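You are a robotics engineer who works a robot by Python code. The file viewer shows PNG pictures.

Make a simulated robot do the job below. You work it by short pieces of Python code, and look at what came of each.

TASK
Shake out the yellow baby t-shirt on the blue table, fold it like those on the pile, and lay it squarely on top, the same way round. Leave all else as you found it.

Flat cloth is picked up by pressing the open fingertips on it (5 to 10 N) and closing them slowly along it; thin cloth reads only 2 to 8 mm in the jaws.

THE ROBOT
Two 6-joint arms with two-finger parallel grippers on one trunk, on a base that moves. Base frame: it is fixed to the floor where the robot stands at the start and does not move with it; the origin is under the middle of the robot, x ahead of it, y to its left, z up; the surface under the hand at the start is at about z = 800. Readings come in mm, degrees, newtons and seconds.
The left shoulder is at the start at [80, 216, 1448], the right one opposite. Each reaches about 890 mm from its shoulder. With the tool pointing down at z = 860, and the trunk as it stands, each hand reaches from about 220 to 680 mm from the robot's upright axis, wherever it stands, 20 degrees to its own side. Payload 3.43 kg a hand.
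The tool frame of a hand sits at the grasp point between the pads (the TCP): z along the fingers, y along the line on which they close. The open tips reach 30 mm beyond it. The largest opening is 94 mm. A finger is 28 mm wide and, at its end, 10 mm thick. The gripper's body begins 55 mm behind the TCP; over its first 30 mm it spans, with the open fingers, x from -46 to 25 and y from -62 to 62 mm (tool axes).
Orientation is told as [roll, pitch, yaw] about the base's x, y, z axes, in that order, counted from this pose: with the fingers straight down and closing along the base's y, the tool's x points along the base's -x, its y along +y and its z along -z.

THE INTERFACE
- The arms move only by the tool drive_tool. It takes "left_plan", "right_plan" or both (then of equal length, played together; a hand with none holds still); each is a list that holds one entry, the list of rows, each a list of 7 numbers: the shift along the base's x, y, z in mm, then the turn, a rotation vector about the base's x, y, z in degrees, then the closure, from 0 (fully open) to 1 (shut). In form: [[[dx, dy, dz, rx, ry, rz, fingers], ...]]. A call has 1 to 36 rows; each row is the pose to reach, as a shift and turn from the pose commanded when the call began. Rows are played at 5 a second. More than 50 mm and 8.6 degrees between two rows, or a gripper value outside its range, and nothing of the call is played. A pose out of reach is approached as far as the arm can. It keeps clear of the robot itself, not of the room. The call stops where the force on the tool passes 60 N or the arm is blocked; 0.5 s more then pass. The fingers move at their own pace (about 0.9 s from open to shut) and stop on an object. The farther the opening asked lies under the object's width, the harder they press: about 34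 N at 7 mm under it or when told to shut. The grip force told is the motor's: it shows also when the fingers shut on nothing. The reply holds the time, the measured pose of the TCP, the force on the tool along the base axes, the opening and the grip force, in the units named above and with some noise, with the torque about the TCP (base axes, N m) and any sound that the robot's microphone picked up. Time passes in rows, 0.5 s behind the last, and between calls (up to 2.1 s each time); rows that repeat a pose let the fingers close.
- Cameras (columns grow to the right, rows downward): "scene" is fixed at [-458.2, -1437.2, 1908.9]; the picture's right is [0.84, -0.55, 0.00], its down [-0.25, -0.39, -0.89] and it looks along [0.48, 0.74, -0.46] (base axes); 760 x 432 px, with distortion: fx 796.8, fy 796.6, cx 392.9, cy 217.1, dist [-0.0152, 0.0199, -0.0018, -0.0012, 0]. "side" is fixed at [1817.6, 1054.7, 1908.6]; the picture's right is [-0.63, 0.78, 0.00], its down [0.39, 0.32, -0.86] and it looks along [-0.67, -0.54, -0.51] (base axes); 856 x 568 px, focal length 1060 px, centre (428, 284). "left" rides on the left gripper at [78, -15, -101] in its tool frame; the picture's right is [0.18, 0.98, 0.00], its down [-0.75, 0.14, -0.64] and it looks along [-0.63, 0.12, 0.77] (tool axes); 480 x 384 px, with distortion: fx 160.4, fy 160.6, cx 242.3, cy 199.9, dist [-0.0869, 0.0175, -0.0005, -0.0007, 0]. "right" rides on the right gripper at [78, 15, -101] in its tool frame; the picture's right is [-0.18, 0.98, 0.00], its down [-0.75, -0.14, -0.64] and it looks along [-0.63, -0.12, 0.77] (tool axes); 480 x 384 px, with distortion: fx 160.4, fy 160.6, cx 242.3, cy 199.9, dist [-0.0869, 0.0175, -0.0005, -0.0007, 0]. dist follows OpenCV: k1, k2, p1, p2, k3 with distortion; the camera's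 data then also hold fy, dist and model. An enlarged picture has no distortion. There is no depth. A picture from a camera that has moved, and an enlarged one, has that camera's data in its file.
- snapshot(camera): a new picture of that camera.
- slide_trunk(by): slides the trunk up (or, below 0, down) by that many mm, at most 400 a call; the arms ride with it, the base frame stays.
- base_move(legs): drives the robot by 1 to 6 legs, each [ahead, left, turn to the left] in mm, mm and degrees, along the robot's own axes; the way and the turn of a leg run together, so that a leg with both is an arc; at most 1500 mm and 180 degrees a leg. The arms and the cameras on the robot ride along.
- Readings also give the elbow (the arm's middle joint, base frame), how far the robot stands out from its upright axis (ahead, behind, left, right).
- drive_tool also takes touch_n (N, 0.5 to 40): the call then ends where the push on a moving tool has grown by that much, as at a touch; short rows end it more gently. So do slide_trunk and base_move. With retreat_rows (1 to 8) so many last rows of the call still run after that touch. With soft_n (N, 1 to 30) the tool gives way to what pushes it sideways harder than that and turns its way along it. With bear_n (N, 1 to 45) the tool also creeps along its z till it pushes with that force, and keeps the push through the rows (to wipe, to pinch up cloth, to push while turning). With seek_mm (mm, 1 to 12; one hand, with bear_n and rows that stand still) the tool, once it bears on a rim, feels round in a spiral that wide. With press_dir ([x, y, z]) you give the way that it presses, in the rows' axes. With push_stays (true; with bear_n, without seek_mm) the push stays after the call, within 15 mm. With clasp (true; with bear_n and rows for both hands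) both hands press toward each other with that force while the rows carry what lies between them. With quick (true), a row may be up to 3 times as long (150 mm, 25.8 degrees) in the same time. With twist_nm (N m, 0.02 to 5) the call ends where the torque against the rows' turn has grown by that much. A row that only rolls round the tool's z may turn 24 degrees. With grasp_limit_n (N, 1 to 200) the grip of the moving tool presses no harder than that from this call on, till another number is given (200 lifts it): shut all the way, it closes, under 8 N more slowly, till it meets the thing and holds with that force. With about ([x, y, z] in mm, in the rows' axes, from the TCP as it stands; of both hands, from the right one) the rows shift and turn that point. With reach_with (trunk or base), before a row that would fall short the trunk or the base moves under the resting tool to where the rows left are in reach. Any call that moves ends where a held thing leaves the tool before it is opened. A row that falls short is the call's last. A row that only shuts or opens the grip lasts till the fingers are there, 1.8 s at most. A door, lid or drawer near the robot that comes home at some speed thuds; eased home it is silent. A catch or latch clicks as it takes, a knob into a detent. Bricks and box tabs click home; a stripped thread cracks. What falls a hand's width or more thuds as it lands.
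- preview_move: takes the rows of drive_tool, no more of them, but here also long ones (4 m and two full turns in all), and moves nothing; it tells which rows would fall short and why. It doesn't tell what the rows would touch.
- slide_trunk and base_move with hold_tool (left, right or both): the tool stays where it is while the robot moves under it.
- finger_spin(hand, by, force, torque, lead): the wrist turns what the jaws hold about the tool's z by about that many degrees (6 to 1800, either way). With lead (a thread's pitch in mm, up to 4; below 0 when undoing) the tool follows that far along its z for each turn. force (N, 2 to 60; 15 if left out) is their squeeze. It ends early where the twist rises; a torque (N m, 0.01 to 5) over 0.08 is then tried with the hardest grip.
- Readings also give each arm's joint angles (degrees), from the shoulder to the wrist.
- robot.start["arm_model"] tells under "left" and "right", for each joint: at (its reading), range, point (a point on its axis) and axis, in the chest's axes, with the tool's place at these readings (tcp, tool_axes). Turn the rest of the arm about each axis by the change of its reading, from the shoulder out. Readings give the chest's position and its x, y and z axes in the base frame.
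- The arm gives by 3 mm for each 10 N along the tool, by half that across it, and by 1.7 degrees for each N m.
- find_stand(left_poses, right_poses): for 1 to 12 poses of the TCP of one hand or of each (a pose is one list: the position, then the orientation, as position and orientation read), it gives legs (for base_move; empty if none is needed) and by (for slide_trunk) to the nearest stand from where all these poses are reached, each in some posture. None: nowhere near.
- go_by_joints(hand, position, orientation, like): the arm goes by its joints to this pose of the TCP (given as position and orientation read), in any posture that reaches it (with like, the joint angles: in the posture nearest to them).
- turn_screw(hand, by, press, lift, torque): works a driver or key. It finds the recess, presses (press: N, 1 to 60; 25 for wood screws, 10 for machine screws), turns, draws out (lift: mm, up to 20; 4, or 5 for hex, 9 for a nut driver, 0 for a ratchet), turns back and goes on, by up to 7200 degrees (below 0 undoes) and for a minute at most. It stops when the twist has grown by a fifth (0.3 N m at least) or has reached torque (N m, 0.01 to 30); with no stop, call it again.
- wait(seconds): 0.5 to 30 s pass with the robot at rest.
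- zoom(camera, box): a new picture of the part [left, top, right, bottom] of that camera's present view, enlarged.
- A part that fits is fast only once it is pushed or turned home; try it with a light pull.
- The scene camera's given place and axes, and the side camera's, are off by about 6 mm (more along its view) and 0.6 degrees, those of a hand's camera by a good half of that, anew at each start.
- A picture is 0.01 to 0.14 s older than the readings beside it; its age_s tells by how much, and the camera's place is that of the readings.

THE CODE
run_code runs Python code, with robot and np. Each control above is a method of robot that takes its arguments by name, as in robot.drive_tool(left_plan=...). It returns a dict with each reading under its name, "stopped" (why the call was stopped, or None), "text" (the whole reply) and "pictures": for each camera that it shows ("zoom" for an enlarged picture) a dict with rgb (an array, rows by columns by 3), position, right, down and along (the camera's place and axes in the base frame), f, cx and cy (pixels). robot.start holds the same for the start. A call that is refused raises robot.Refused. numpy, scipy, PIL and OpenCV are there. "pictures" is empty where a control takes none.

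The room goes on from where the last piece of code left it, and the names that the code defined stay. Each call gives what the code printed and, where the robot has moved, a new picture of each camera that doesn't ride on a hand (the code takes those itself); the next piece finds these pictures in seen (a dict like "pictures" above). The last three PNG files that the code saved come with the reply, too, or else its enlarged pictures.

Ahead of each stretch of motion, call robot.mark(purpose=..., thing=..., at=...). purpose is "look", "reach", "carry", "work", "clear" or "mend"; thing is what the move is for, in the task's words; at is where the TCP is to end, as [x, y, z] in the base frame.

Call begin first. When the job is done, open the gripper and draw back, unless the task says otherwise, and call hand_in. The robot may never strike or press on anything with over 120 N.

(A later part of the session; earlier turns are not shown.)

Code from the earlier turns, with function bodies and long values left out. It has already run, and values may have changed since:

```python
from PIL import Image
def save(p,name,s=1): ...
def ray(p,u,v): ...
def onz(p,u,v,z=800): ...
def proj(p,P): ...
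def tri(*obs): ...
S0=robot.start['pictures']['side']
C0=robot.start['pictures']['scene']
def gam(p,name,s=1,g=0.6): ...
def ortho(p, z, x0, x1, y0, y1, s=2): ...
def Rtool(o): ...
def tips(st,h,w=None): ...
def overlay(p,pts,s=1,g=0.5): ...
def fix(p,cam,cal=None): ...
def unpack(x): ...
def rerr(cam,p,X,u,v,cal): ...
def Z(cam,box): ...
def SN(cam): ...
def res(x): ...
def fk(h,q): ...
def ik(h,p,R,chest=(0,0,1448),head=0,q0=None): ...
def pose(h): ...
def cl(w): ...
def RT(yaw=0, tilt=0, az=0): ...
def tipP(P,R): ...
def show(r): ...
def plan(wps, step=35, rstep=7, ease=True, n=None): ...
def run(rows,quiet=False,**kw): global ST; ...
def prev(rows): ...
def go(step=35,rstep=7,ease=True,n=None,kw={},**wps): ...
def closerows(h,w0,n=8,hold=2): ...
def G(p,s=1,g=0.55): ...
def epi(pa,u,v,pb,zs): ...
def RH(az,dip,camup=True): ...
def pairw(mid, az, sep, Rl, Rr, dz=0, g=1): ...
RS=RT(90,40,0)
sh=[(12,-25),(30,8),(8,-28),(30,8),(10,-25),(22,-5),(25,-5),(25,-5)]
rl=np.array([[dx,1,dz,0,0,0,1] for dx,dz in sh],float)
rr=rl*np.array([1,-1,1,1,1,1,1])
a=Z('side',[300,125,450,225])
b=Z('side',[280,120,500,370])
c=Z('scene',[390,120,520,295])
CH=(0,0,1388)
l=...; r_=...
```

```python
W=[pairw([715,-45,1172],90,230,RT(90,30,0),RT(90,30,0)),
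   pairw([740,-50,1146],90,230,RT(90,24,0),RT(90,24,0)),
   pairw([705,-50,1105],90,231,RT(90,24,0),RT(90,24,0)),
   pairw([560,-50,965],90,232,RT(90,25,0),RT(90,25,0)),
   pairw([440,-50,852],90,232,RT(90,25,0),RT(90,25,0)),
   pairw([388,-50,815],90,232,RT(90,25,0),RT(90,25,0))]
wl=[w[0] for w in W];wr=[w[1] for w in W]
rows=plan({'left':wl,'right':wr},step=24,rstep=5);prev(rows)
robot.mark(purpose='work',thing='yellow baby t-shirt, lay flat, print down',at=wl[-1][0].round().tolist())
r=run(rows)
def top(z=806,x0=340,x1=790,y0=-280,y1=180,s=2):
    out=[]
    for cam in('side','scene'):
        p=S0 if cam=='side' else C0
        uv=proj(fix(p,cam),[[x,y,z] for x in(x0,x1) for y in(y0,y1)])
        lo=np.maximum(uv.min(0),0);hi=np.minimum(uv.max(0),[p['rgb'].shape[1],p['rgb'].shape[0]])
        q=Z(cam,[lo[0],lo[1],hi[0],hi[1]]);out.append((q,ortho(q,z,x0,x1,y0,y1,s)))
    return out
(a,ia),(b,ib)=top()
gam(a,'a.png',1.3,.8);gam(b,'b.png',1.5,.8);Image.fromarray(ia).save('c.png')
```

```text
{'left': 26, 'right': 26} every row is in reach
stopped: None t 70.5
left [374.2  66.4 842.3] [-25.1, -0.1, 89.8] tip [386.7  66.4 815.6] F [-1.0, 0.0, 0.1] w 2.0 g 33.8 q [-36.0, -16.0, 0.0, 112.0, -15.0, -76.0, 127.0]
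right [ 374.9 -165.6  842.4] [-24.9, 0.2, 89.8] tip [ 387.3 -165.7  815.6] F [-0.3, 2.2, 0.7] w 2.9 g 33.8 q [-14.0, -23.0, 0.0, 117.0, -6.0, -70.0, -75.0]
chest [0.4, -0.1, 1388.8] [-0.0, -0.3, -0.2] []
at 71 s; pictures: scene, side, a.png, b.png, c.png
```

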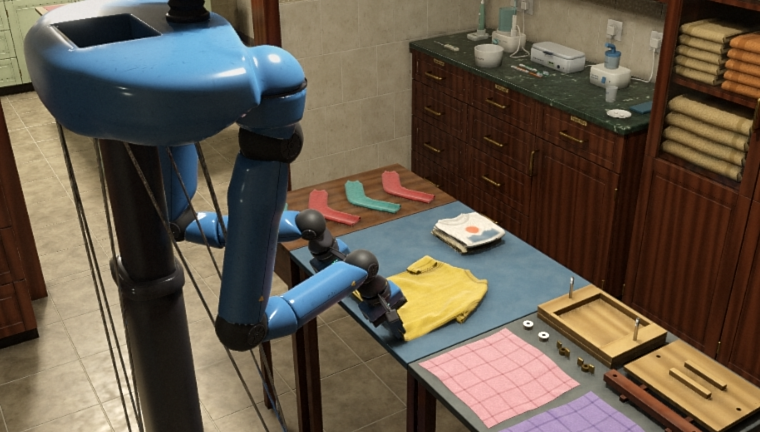

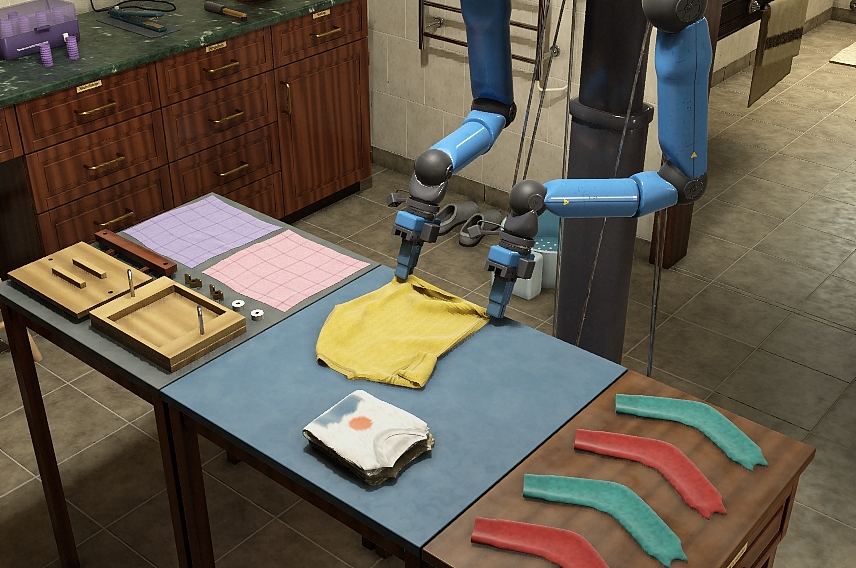

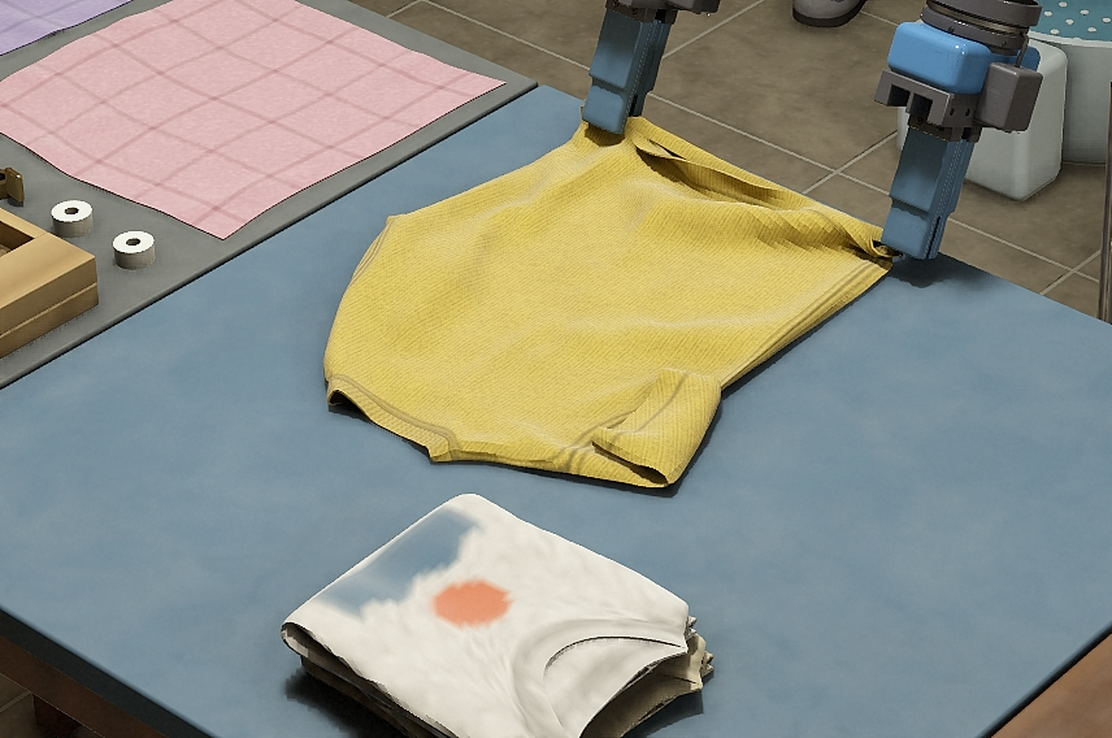

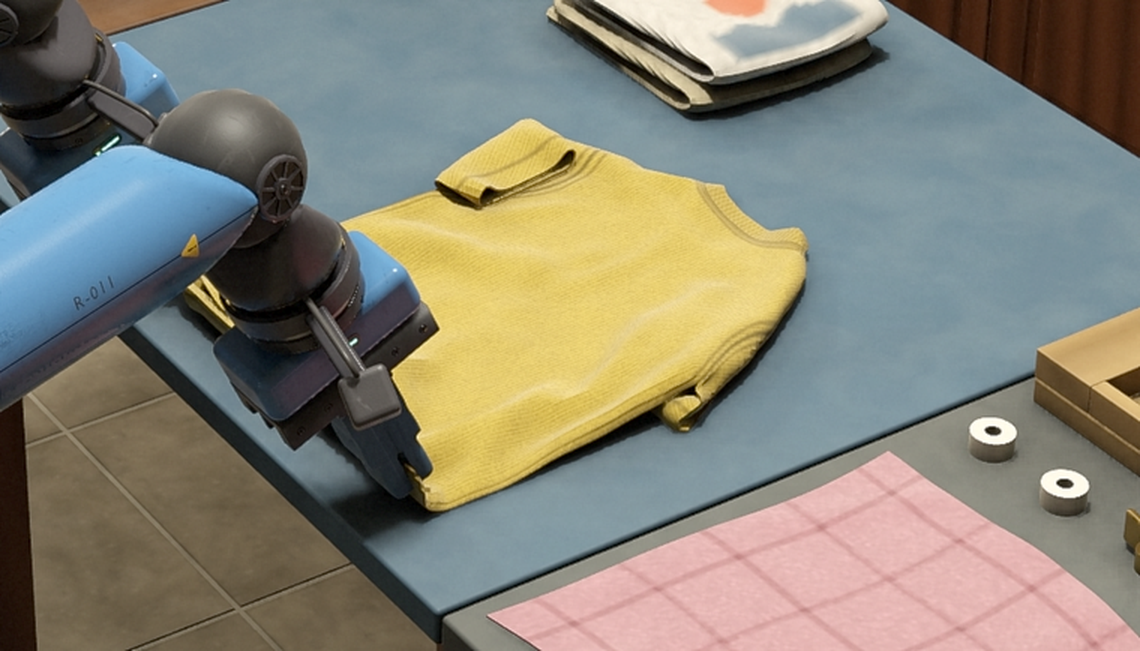

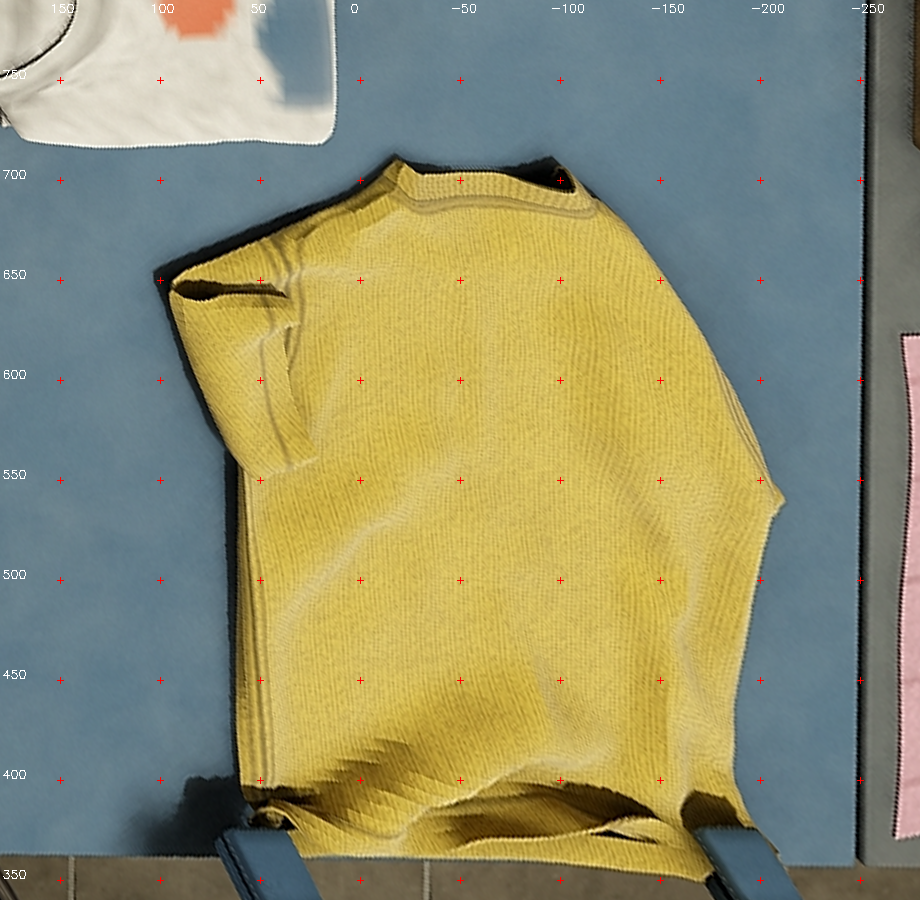

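```python
a=Z('scene',[440,275,500,330]);b=Z('side',[370,262,510,340]);c=SN('right');d=SN('left')
gam(a,'a.png',1.5,.7);gam(b,'b.png',1.3,.8)
Image.fromarray(np.hstack([G(c,1.6,.8),G(d,1.6,.8)])).save('c.png')
```

```text
at 71 s; pictures: a.png, b.png, c.png
```

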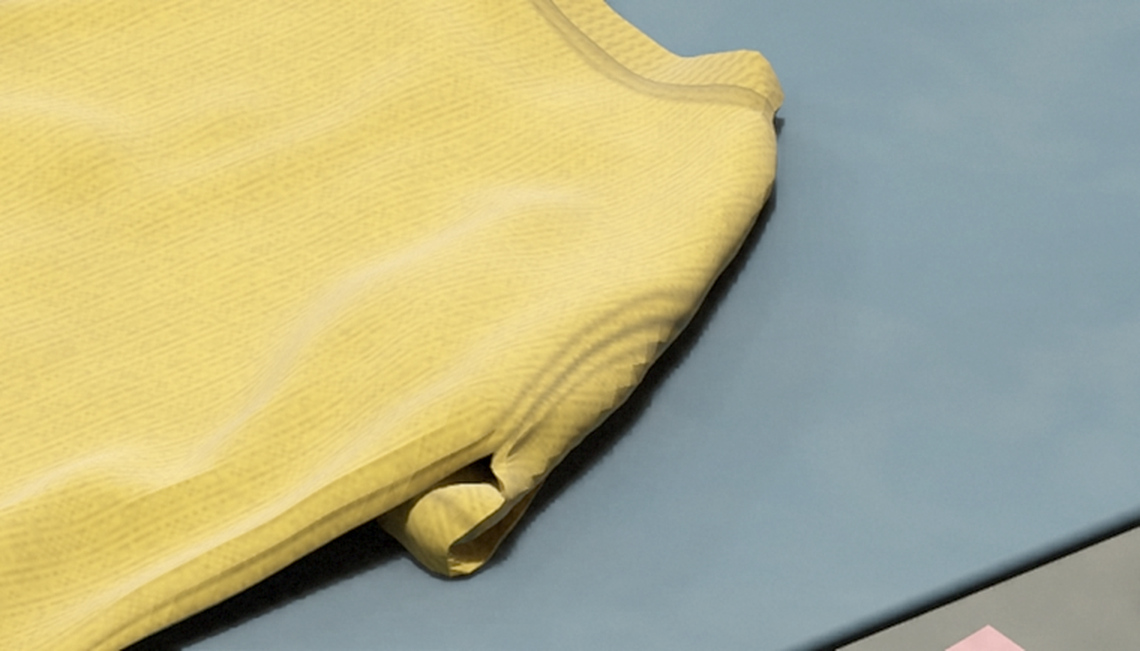

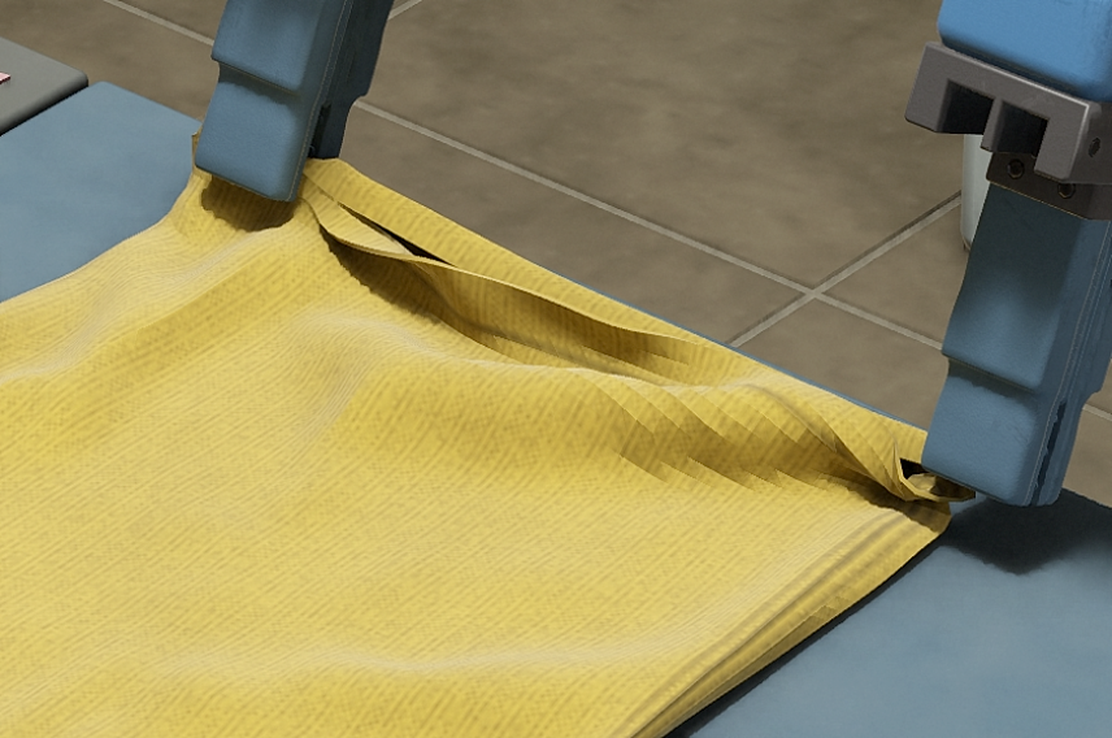

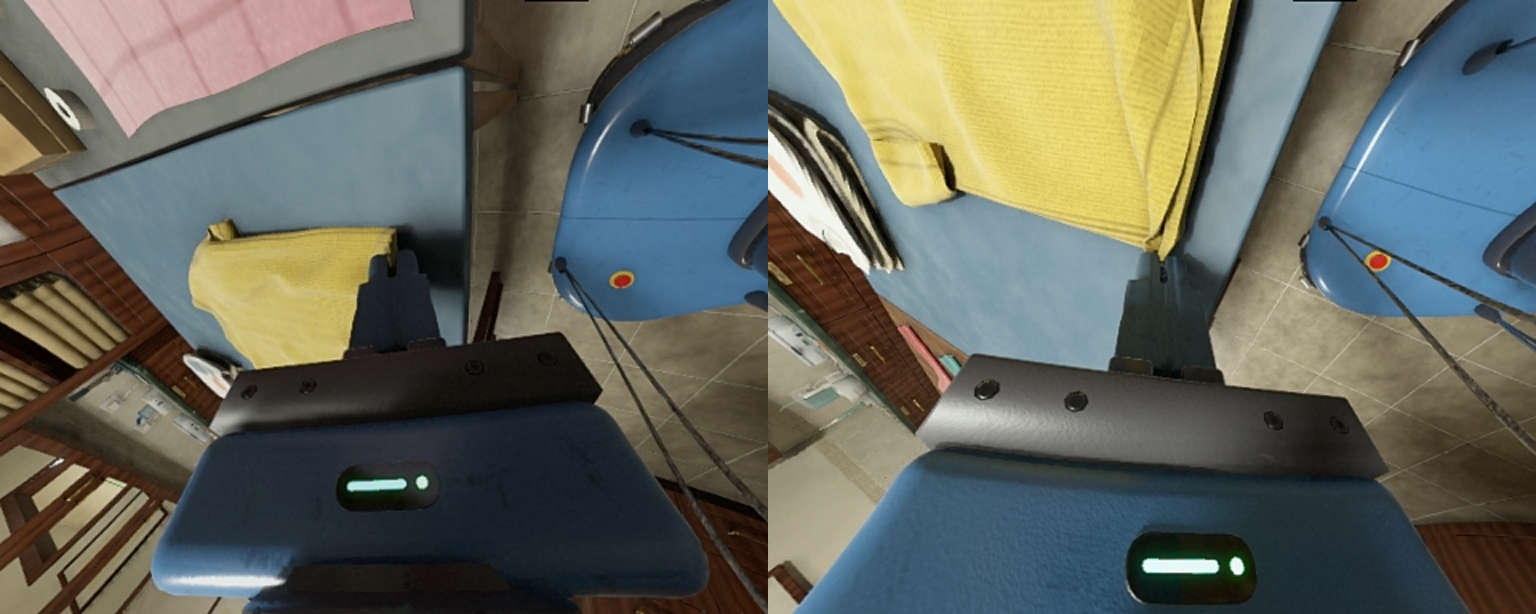

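```python
cs=Z('scene',[440,275,500,330])
print([onz(cs,u_/1.5,v_/1.5,z_).round().tolist() for u_,v_,z_ in((458,575,803),(448,548,812),(500,490,820),(385,520,803),(492,440,822))])
P,Rr=pose('right')
robot.mark(purpose='clear',thing='yellow baby t-shirt, right hem corner',at=(P+[-22,0,35]).round().tolist())
rows=np.array([[0,0,0,0,0,0,cl(14)],[-1,0,1,0,0,0,cl(26)],[-4,0,2,0,0,0,cl(26)],[-12,0,6,0,0,0,cl(26)],[-20,-2,22,0,0,0,cl(28)],[-16,-8,48,0,0,0,cl(30)]])
run({'right':rows},quiet=True)
robot.mark(purpose='reach',thing='yellow baby t-shirt, right sleeve cuff',at=[556,-212,878])
r=go(right=[([450,-200,905],RT(90,12,0),cl(36)),([556,-212,880],RT(90),cl(40))])
a=Z('side',[370,262,510,340]);b=Z('scene',[440,275,500,330]);c=Z('right',[150,90,330,234])
gam(a,'a.png',1.3,.8);gam(b,'b.png',1.5,.7);gam(c,'c.png',2,.6)
```

```text
[[540.0, -201.0, 803.0], [536.0, -202.0, 812.0], [550.0, -201.0, 820.0], [540.0, -177.0, 803.0], [558.0, -188.0, 822.0]]
stopped: None t 74.4
left [374.1  66.5 842.3] [-25.1, -0.2, 89.8] tip [386.6  66.5 815.6] F [-0.4, -0.4, 0.4] w 2.0 g 34.1 q [-36.0, -16.0, 0.0, 112.0, -15.0, -76.0, 127.0]
right [ 555.6 -211.1  879.8] [0.2, 0.2, 90.0] tip [ 555.5 -211.2  850.3] F [0.1, -1.5, 0.1] w 40.0 g 0.1 q [-1.0, 20.0, 0.0, 81.0, -0.0, -101.0, -89.0]
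chest [-0.4, 0.0, 1388.8] [-0.1, -0.3, -0.2] []
at 74 s; pictures: scene, side, a.png, b.png, c.png
```

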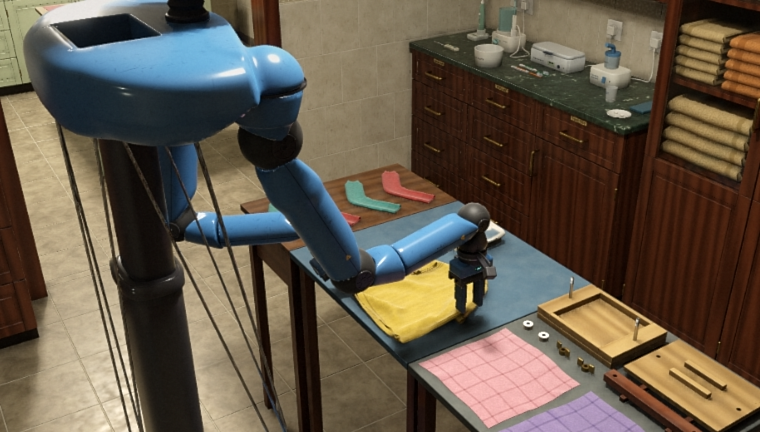

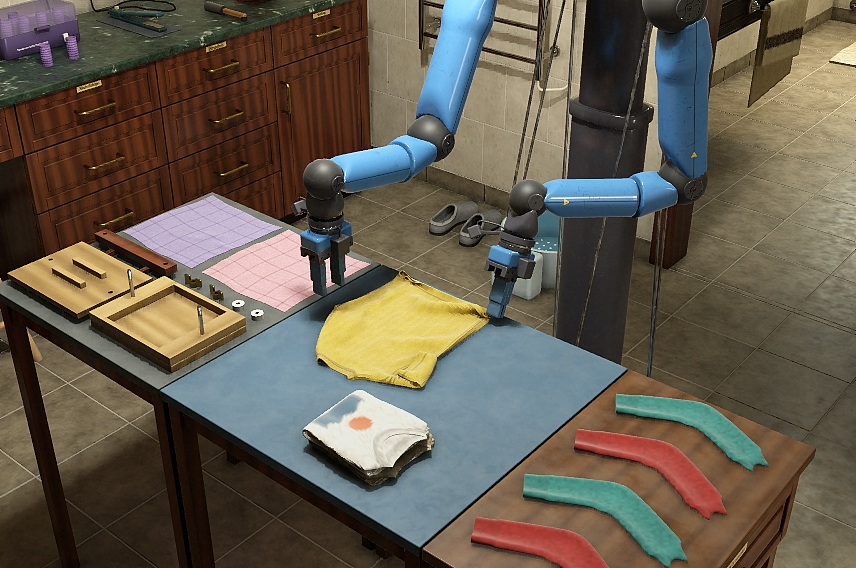

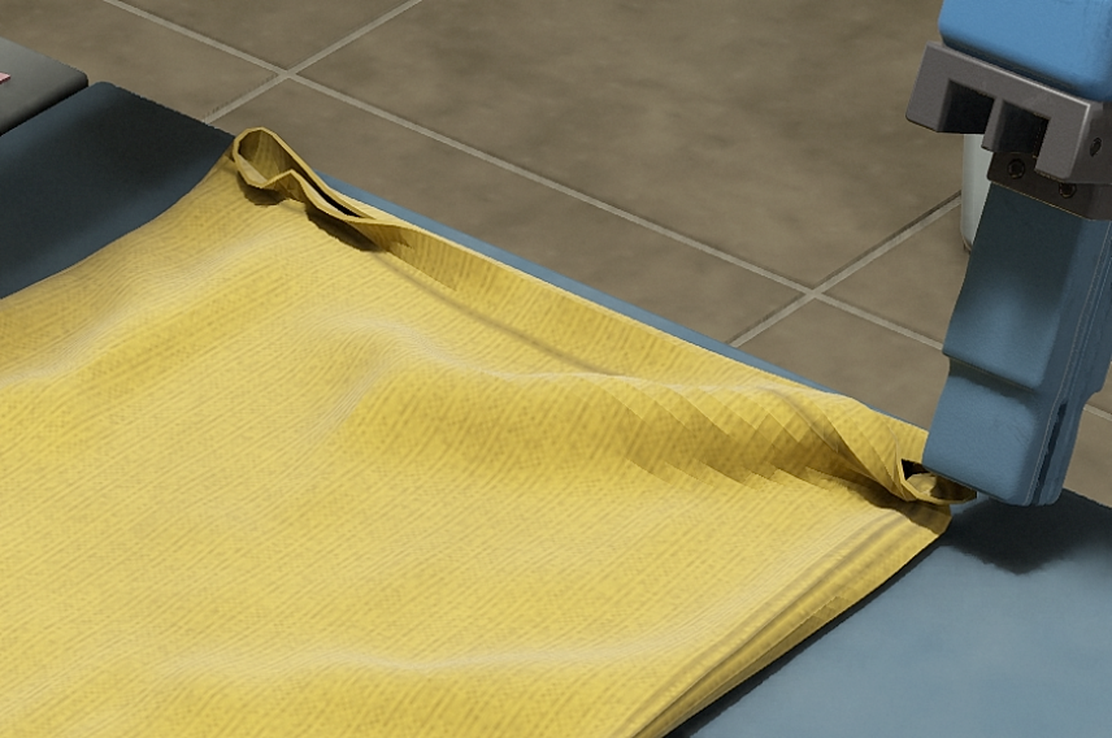

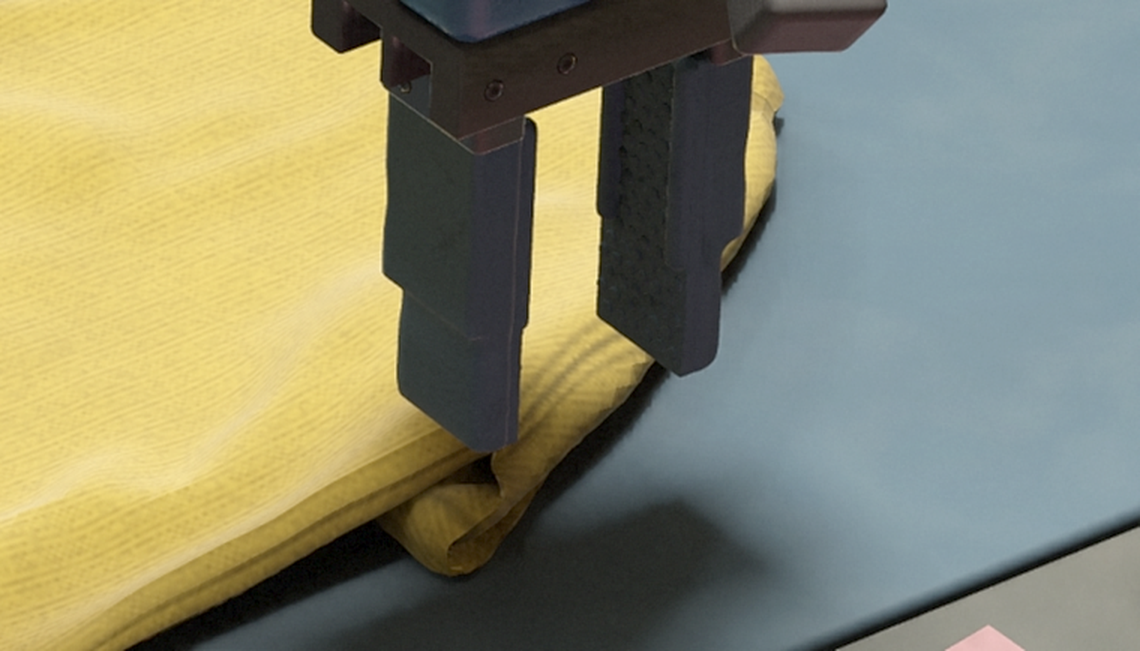

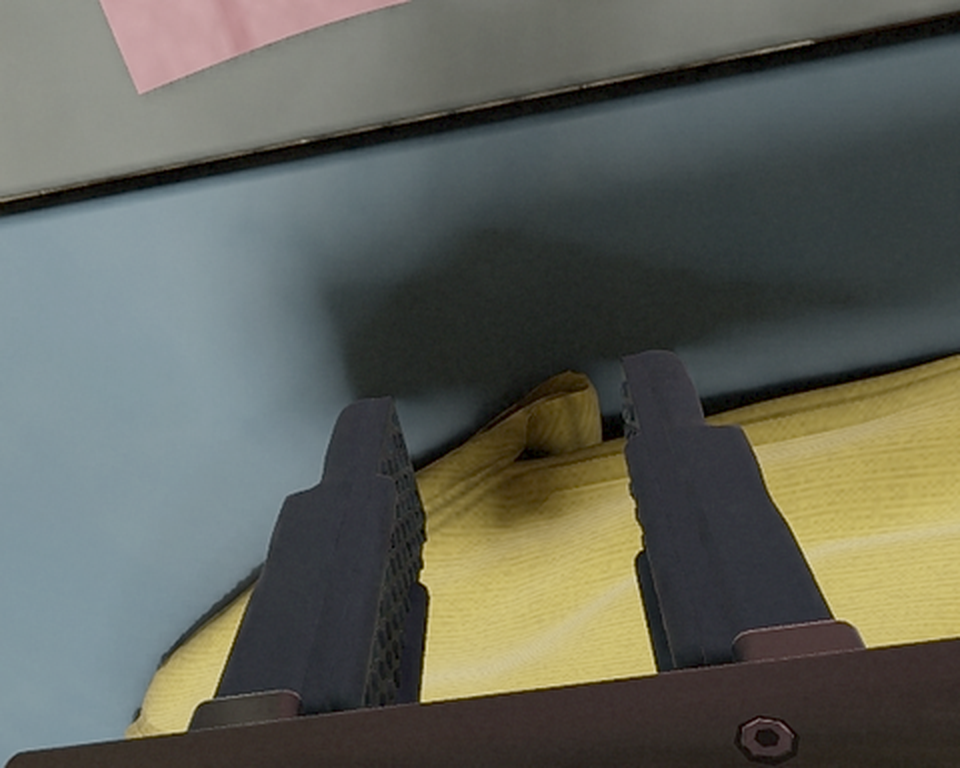

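```python
c=Z('right',[225,145,275,185]);gam(c,'c.png',2,.45)
Image.fromarray(np.hstack([ortho(c,808,510,600,-235,-160,7),ortho(cs,808,510,600,-235,-160,7)])).save('a.png')
gam(Z('side',[315,295,355,325]),'b.png',1,.6)
```

```text
at 74 s; pictures: c.png, a.png, b.png
```

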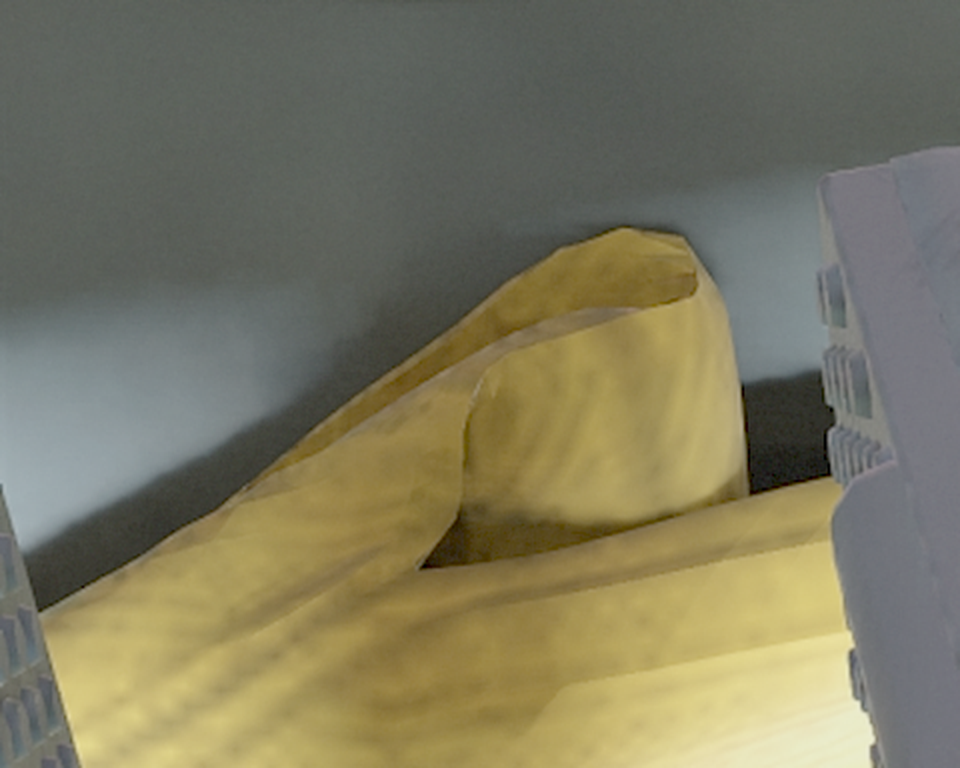

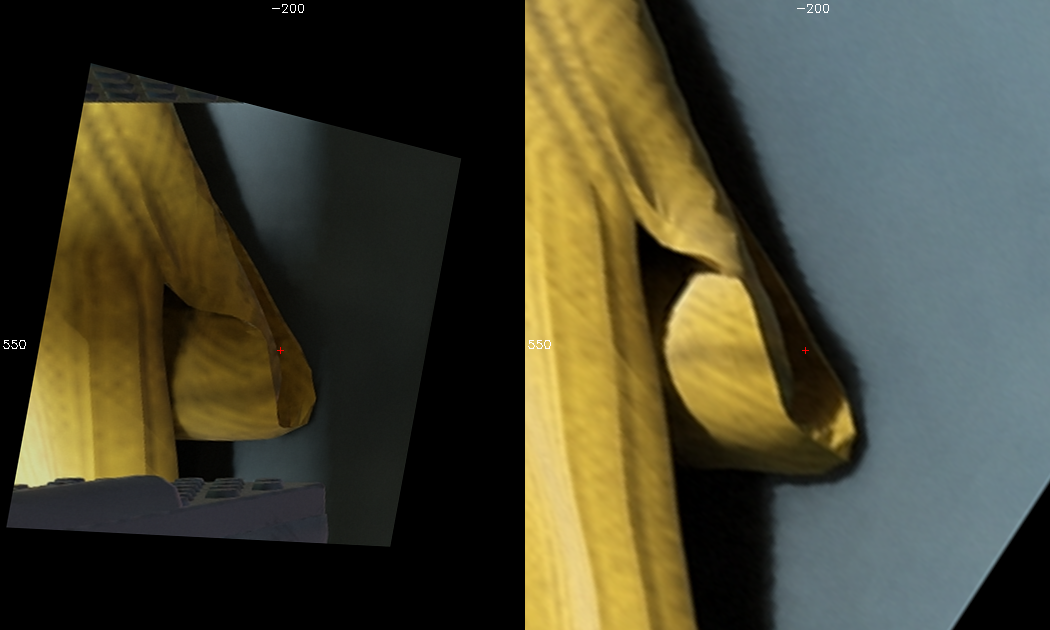

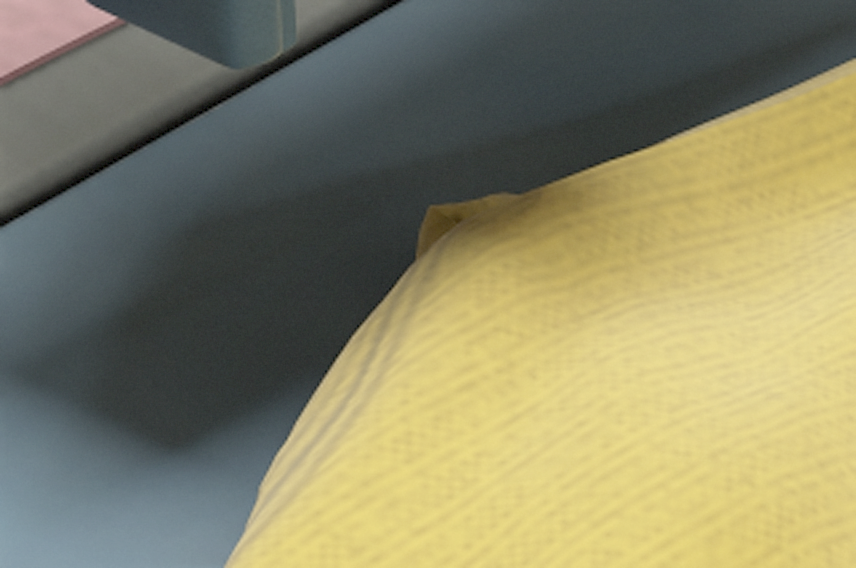

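```python
R9=RT(90)
robot.mark(purpose='reach',thing='yellow baby t-shirt, right sleeve cuff',at=[551,-200,832])
go(right=[([551,-201.5,858],R9,cl(38)),([551,-200.5,840],R9,cl(38))],n=4,ease=False,kw=dict(quiet=True))
r=go(right=[([551,-200,824],R9,cl(38))],n=4,ease=False,kw=dict(touch_n=5))
r=run({'right':closerows('right',38,7,2)},bear_n=5)
b=Z('scene',[440,275,500,330]);c=Z('right',[190,115,290,195])
gam(b,'b.png',1.5,.7);gam(c,'c.png',2,.5)
```

```text
stopped: stopped in row 4 (right hand): the force on the tool changed by as much as was asked; the commanded pose now lies on the row's line, as far along as the tool got t 77.7
left [374.5  66.4 842.1] [-25.1, -0.2, 89.8] tip [387.   66.4 815.4] F [-1.0, 0.3, 0.0] w 2.0 g 33.7 q [-36.0, -16.0, 0.0, 112.0, -15.0, -76.0, 127.0]
right [ 552.4 -201.1  832. ] [-0.1, -0.2, 90.0] tip [ 552.5 -201.   802.5] F [0.1, -0.7, 0.2] w 36.9 g 0.0 q [-2.0, 19.0, 0.0, 74.0, 0.0, -93.0, -88.0]
chest [0.4, -0.0, 1388.7] [0.1, -0.3, -0.2] []
stopped: None t 90.5
left [374.1  66.6 842.3] [-25.1, -0.1, 89.8] tip [386.6  66.6 815.6] F [-0.4, -0.1, 0.3] w 2.0 g 34.0 q [-36.0, -16.0, 0.0, 112.0, -15.0, -76.0, 127.0]
right [ 552.1 -200.2  831.2] [-0.5, -0.2, 89.9] tip [ 552.4 -200.1  801.7] F [3.0, -0.1, 5.1] w 6.3 g 6.7 q [-2.0, 19.0, 0.0, 74.0, 0.0, -92.0, -88.0]
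chest [-0.4, 0.3, 1388.8] [-0.0, -0.3, -0.2] []
at 90 s; pictures: scene, side, b.png, c.png
```

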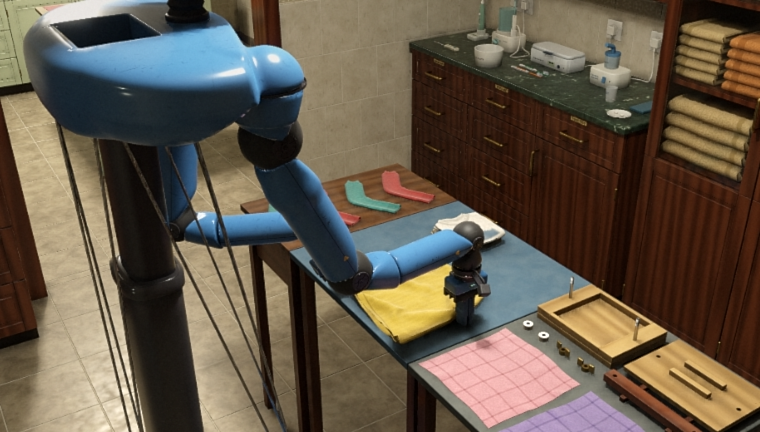

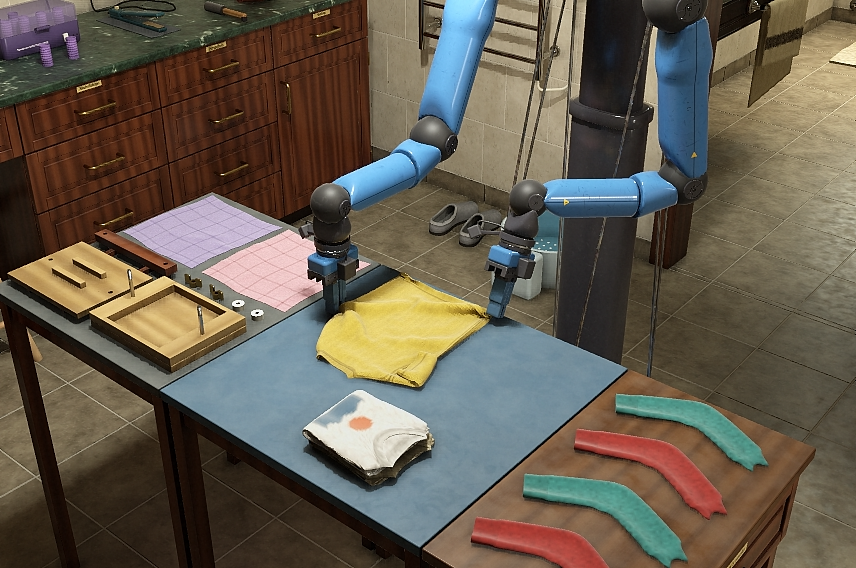

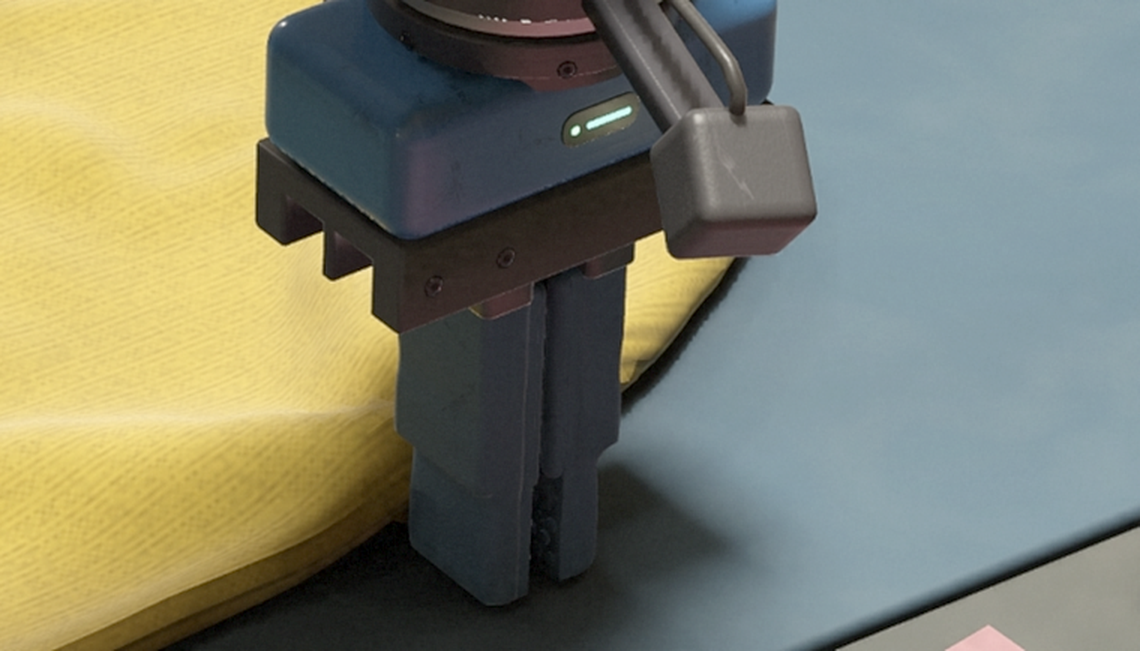

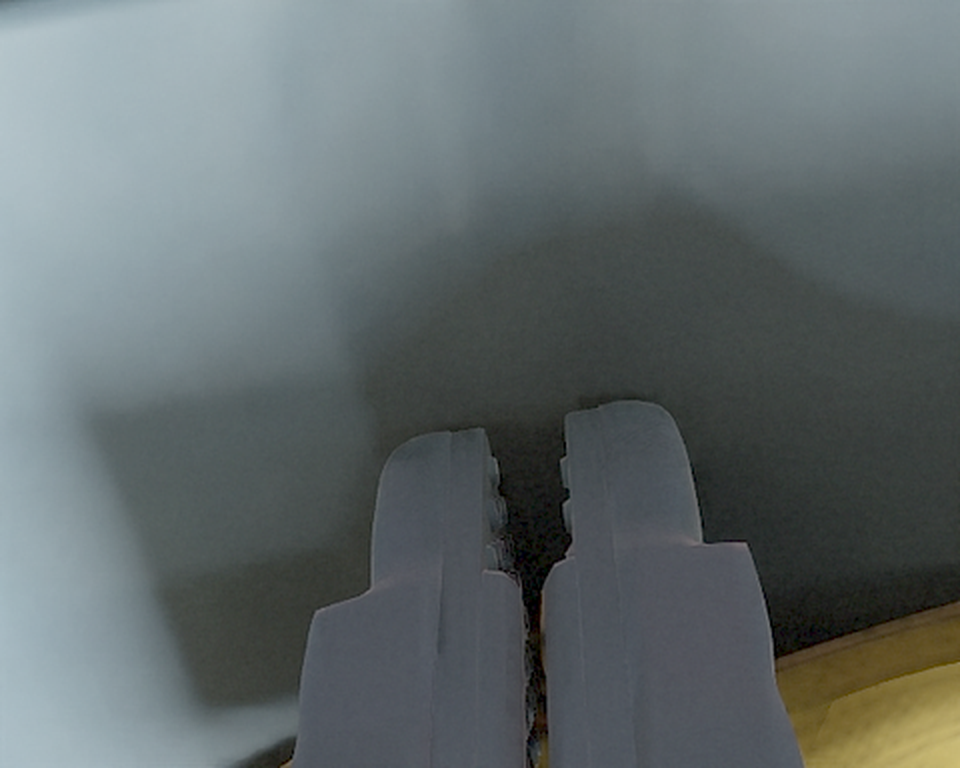

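```python
robot.mark(purpose='work',thing='yellow baby t-shirt, pull out the right sleeve',at=[530,-225,880])
r=go(right=[([551,-201,836],R9,1),([543,-212,858],RT(82),1),([530,-226,880],RT(70),1)],step=12,rstep=4)
a=Z('side',[295,255,435,385]);b=Z('scene',[410,255,510,335]);c=SN('right')
gam(a,'a.png',1.3,.8);gam(b,'b.png',1.5,.7);gam(c,'c.png',2,.6)
```

```text
stopped: None t 92.3
left [374.4  66.4 842.2] [-25.1, -0.2, 89.8] tip [386.9  66.4 815.5] F [-0.3, 0.1, 0.7] w 2.0 g 34.0 q [-36.0, -16.0, 0.0, 112.0, -15.0, -76.0, 127.0]
right [ 529.5 -225.9  877.6] [0.4, 0.4, 70.1] tip [ 529.2 -226.   848.1] F [1.5, -0.4, -0.8] w 5.9 g 5.5 q [1.0, 16.0, 0.0, 87.0, -0.0, -103.0, -71.0]
chest [0.2, -0.0, 1388.8] [-0.0, -0.3, -0.2] []
at 92 s; pictures: scene, side, a.png, b.png, c.png
```

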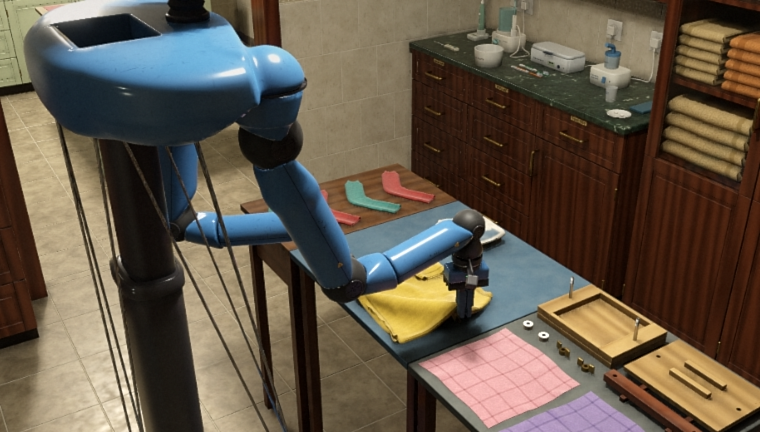

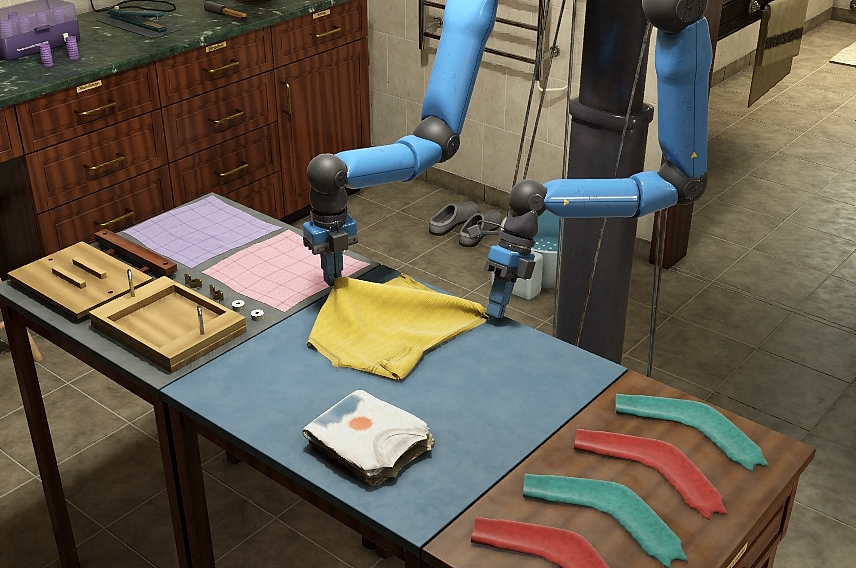

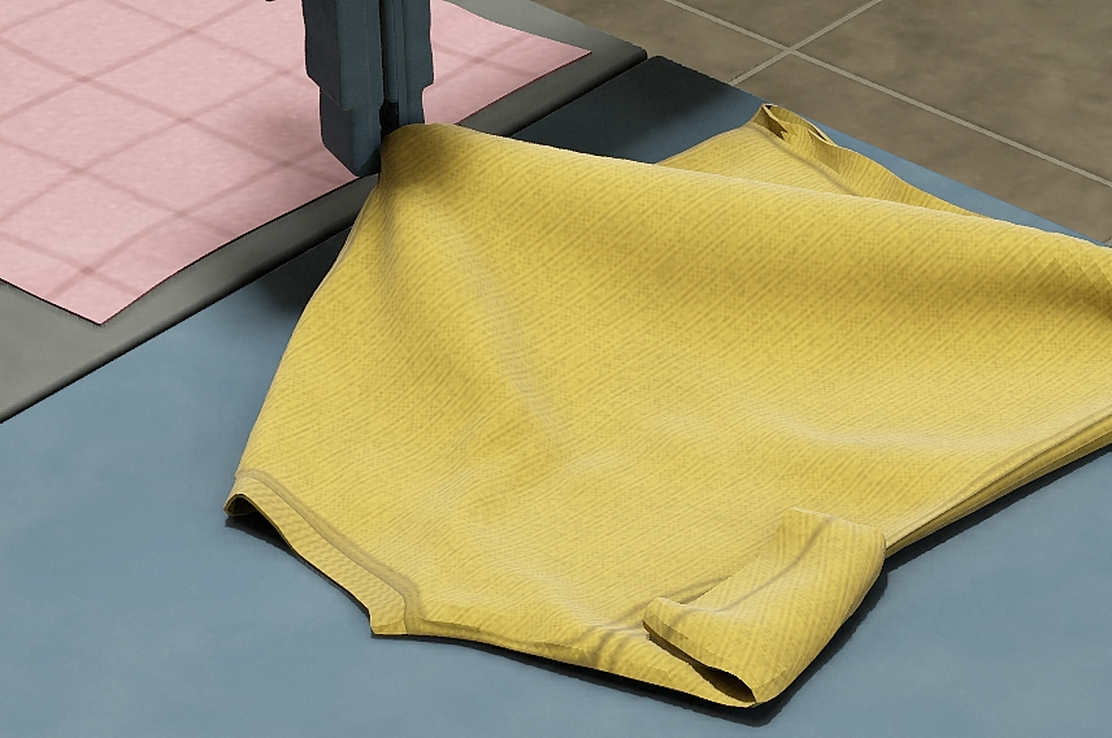

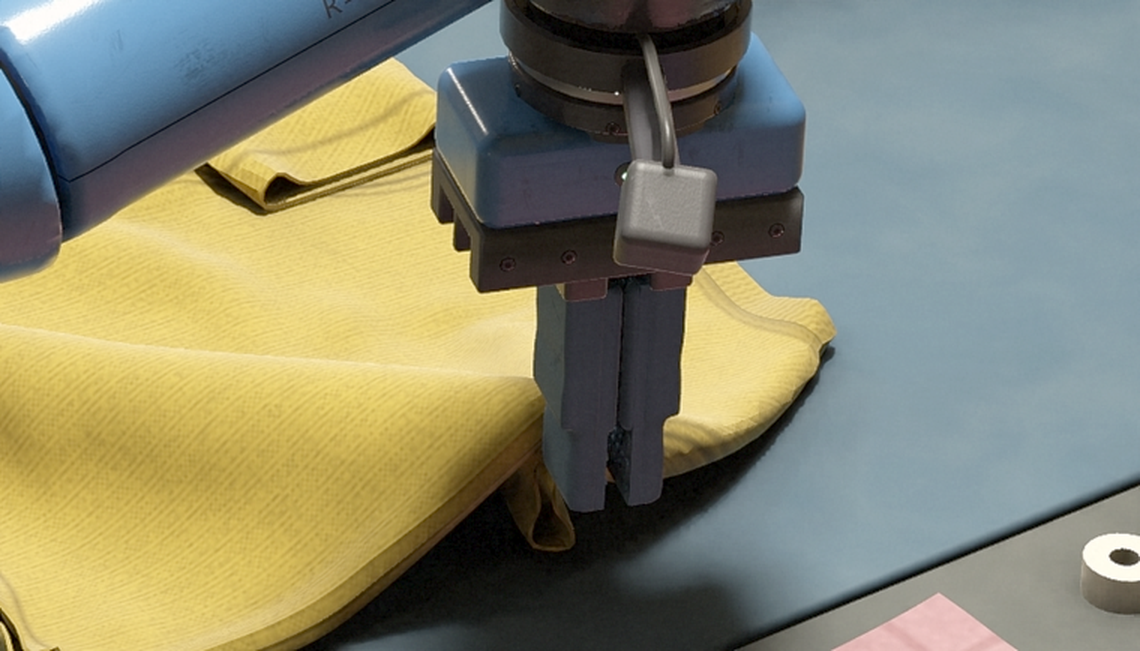

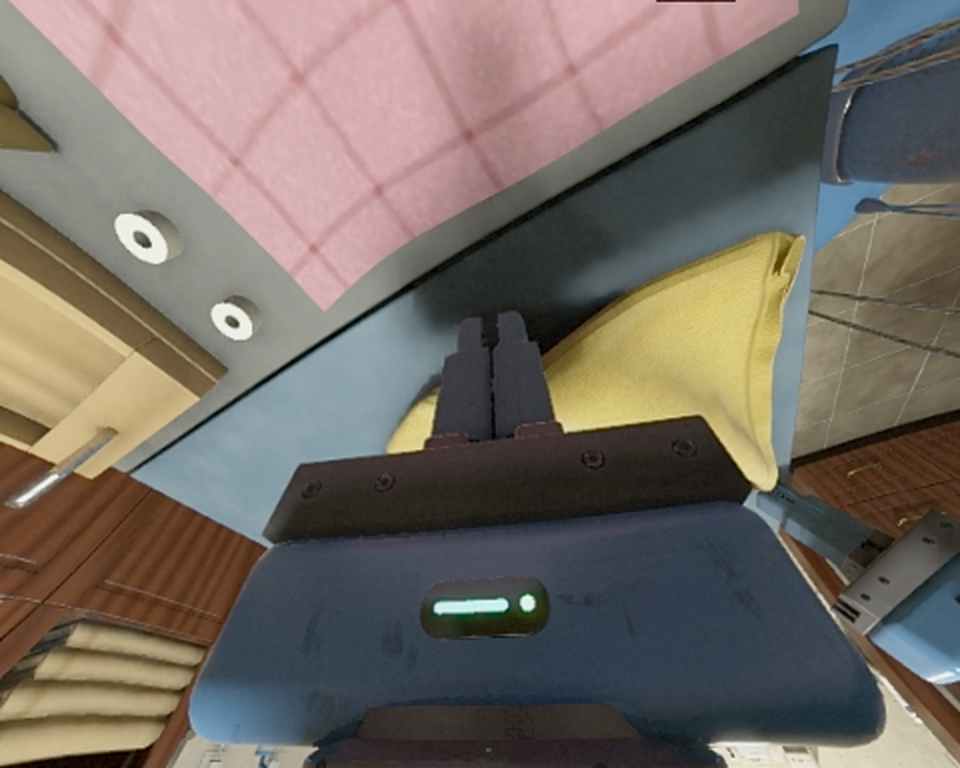

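```python
b=Z('scene',[445,290,495,330]);gam(b,'b.png',1.6,.42)
a=Z('side',[310,265,365,310]);gam(a,'a.png',1.2,.5)
(a2,ia),(b2,ib)=top();Image.fromarray(ia).save('c.png')
```

```text
at 92 s; pictures: b.png, a.png, c.png
```

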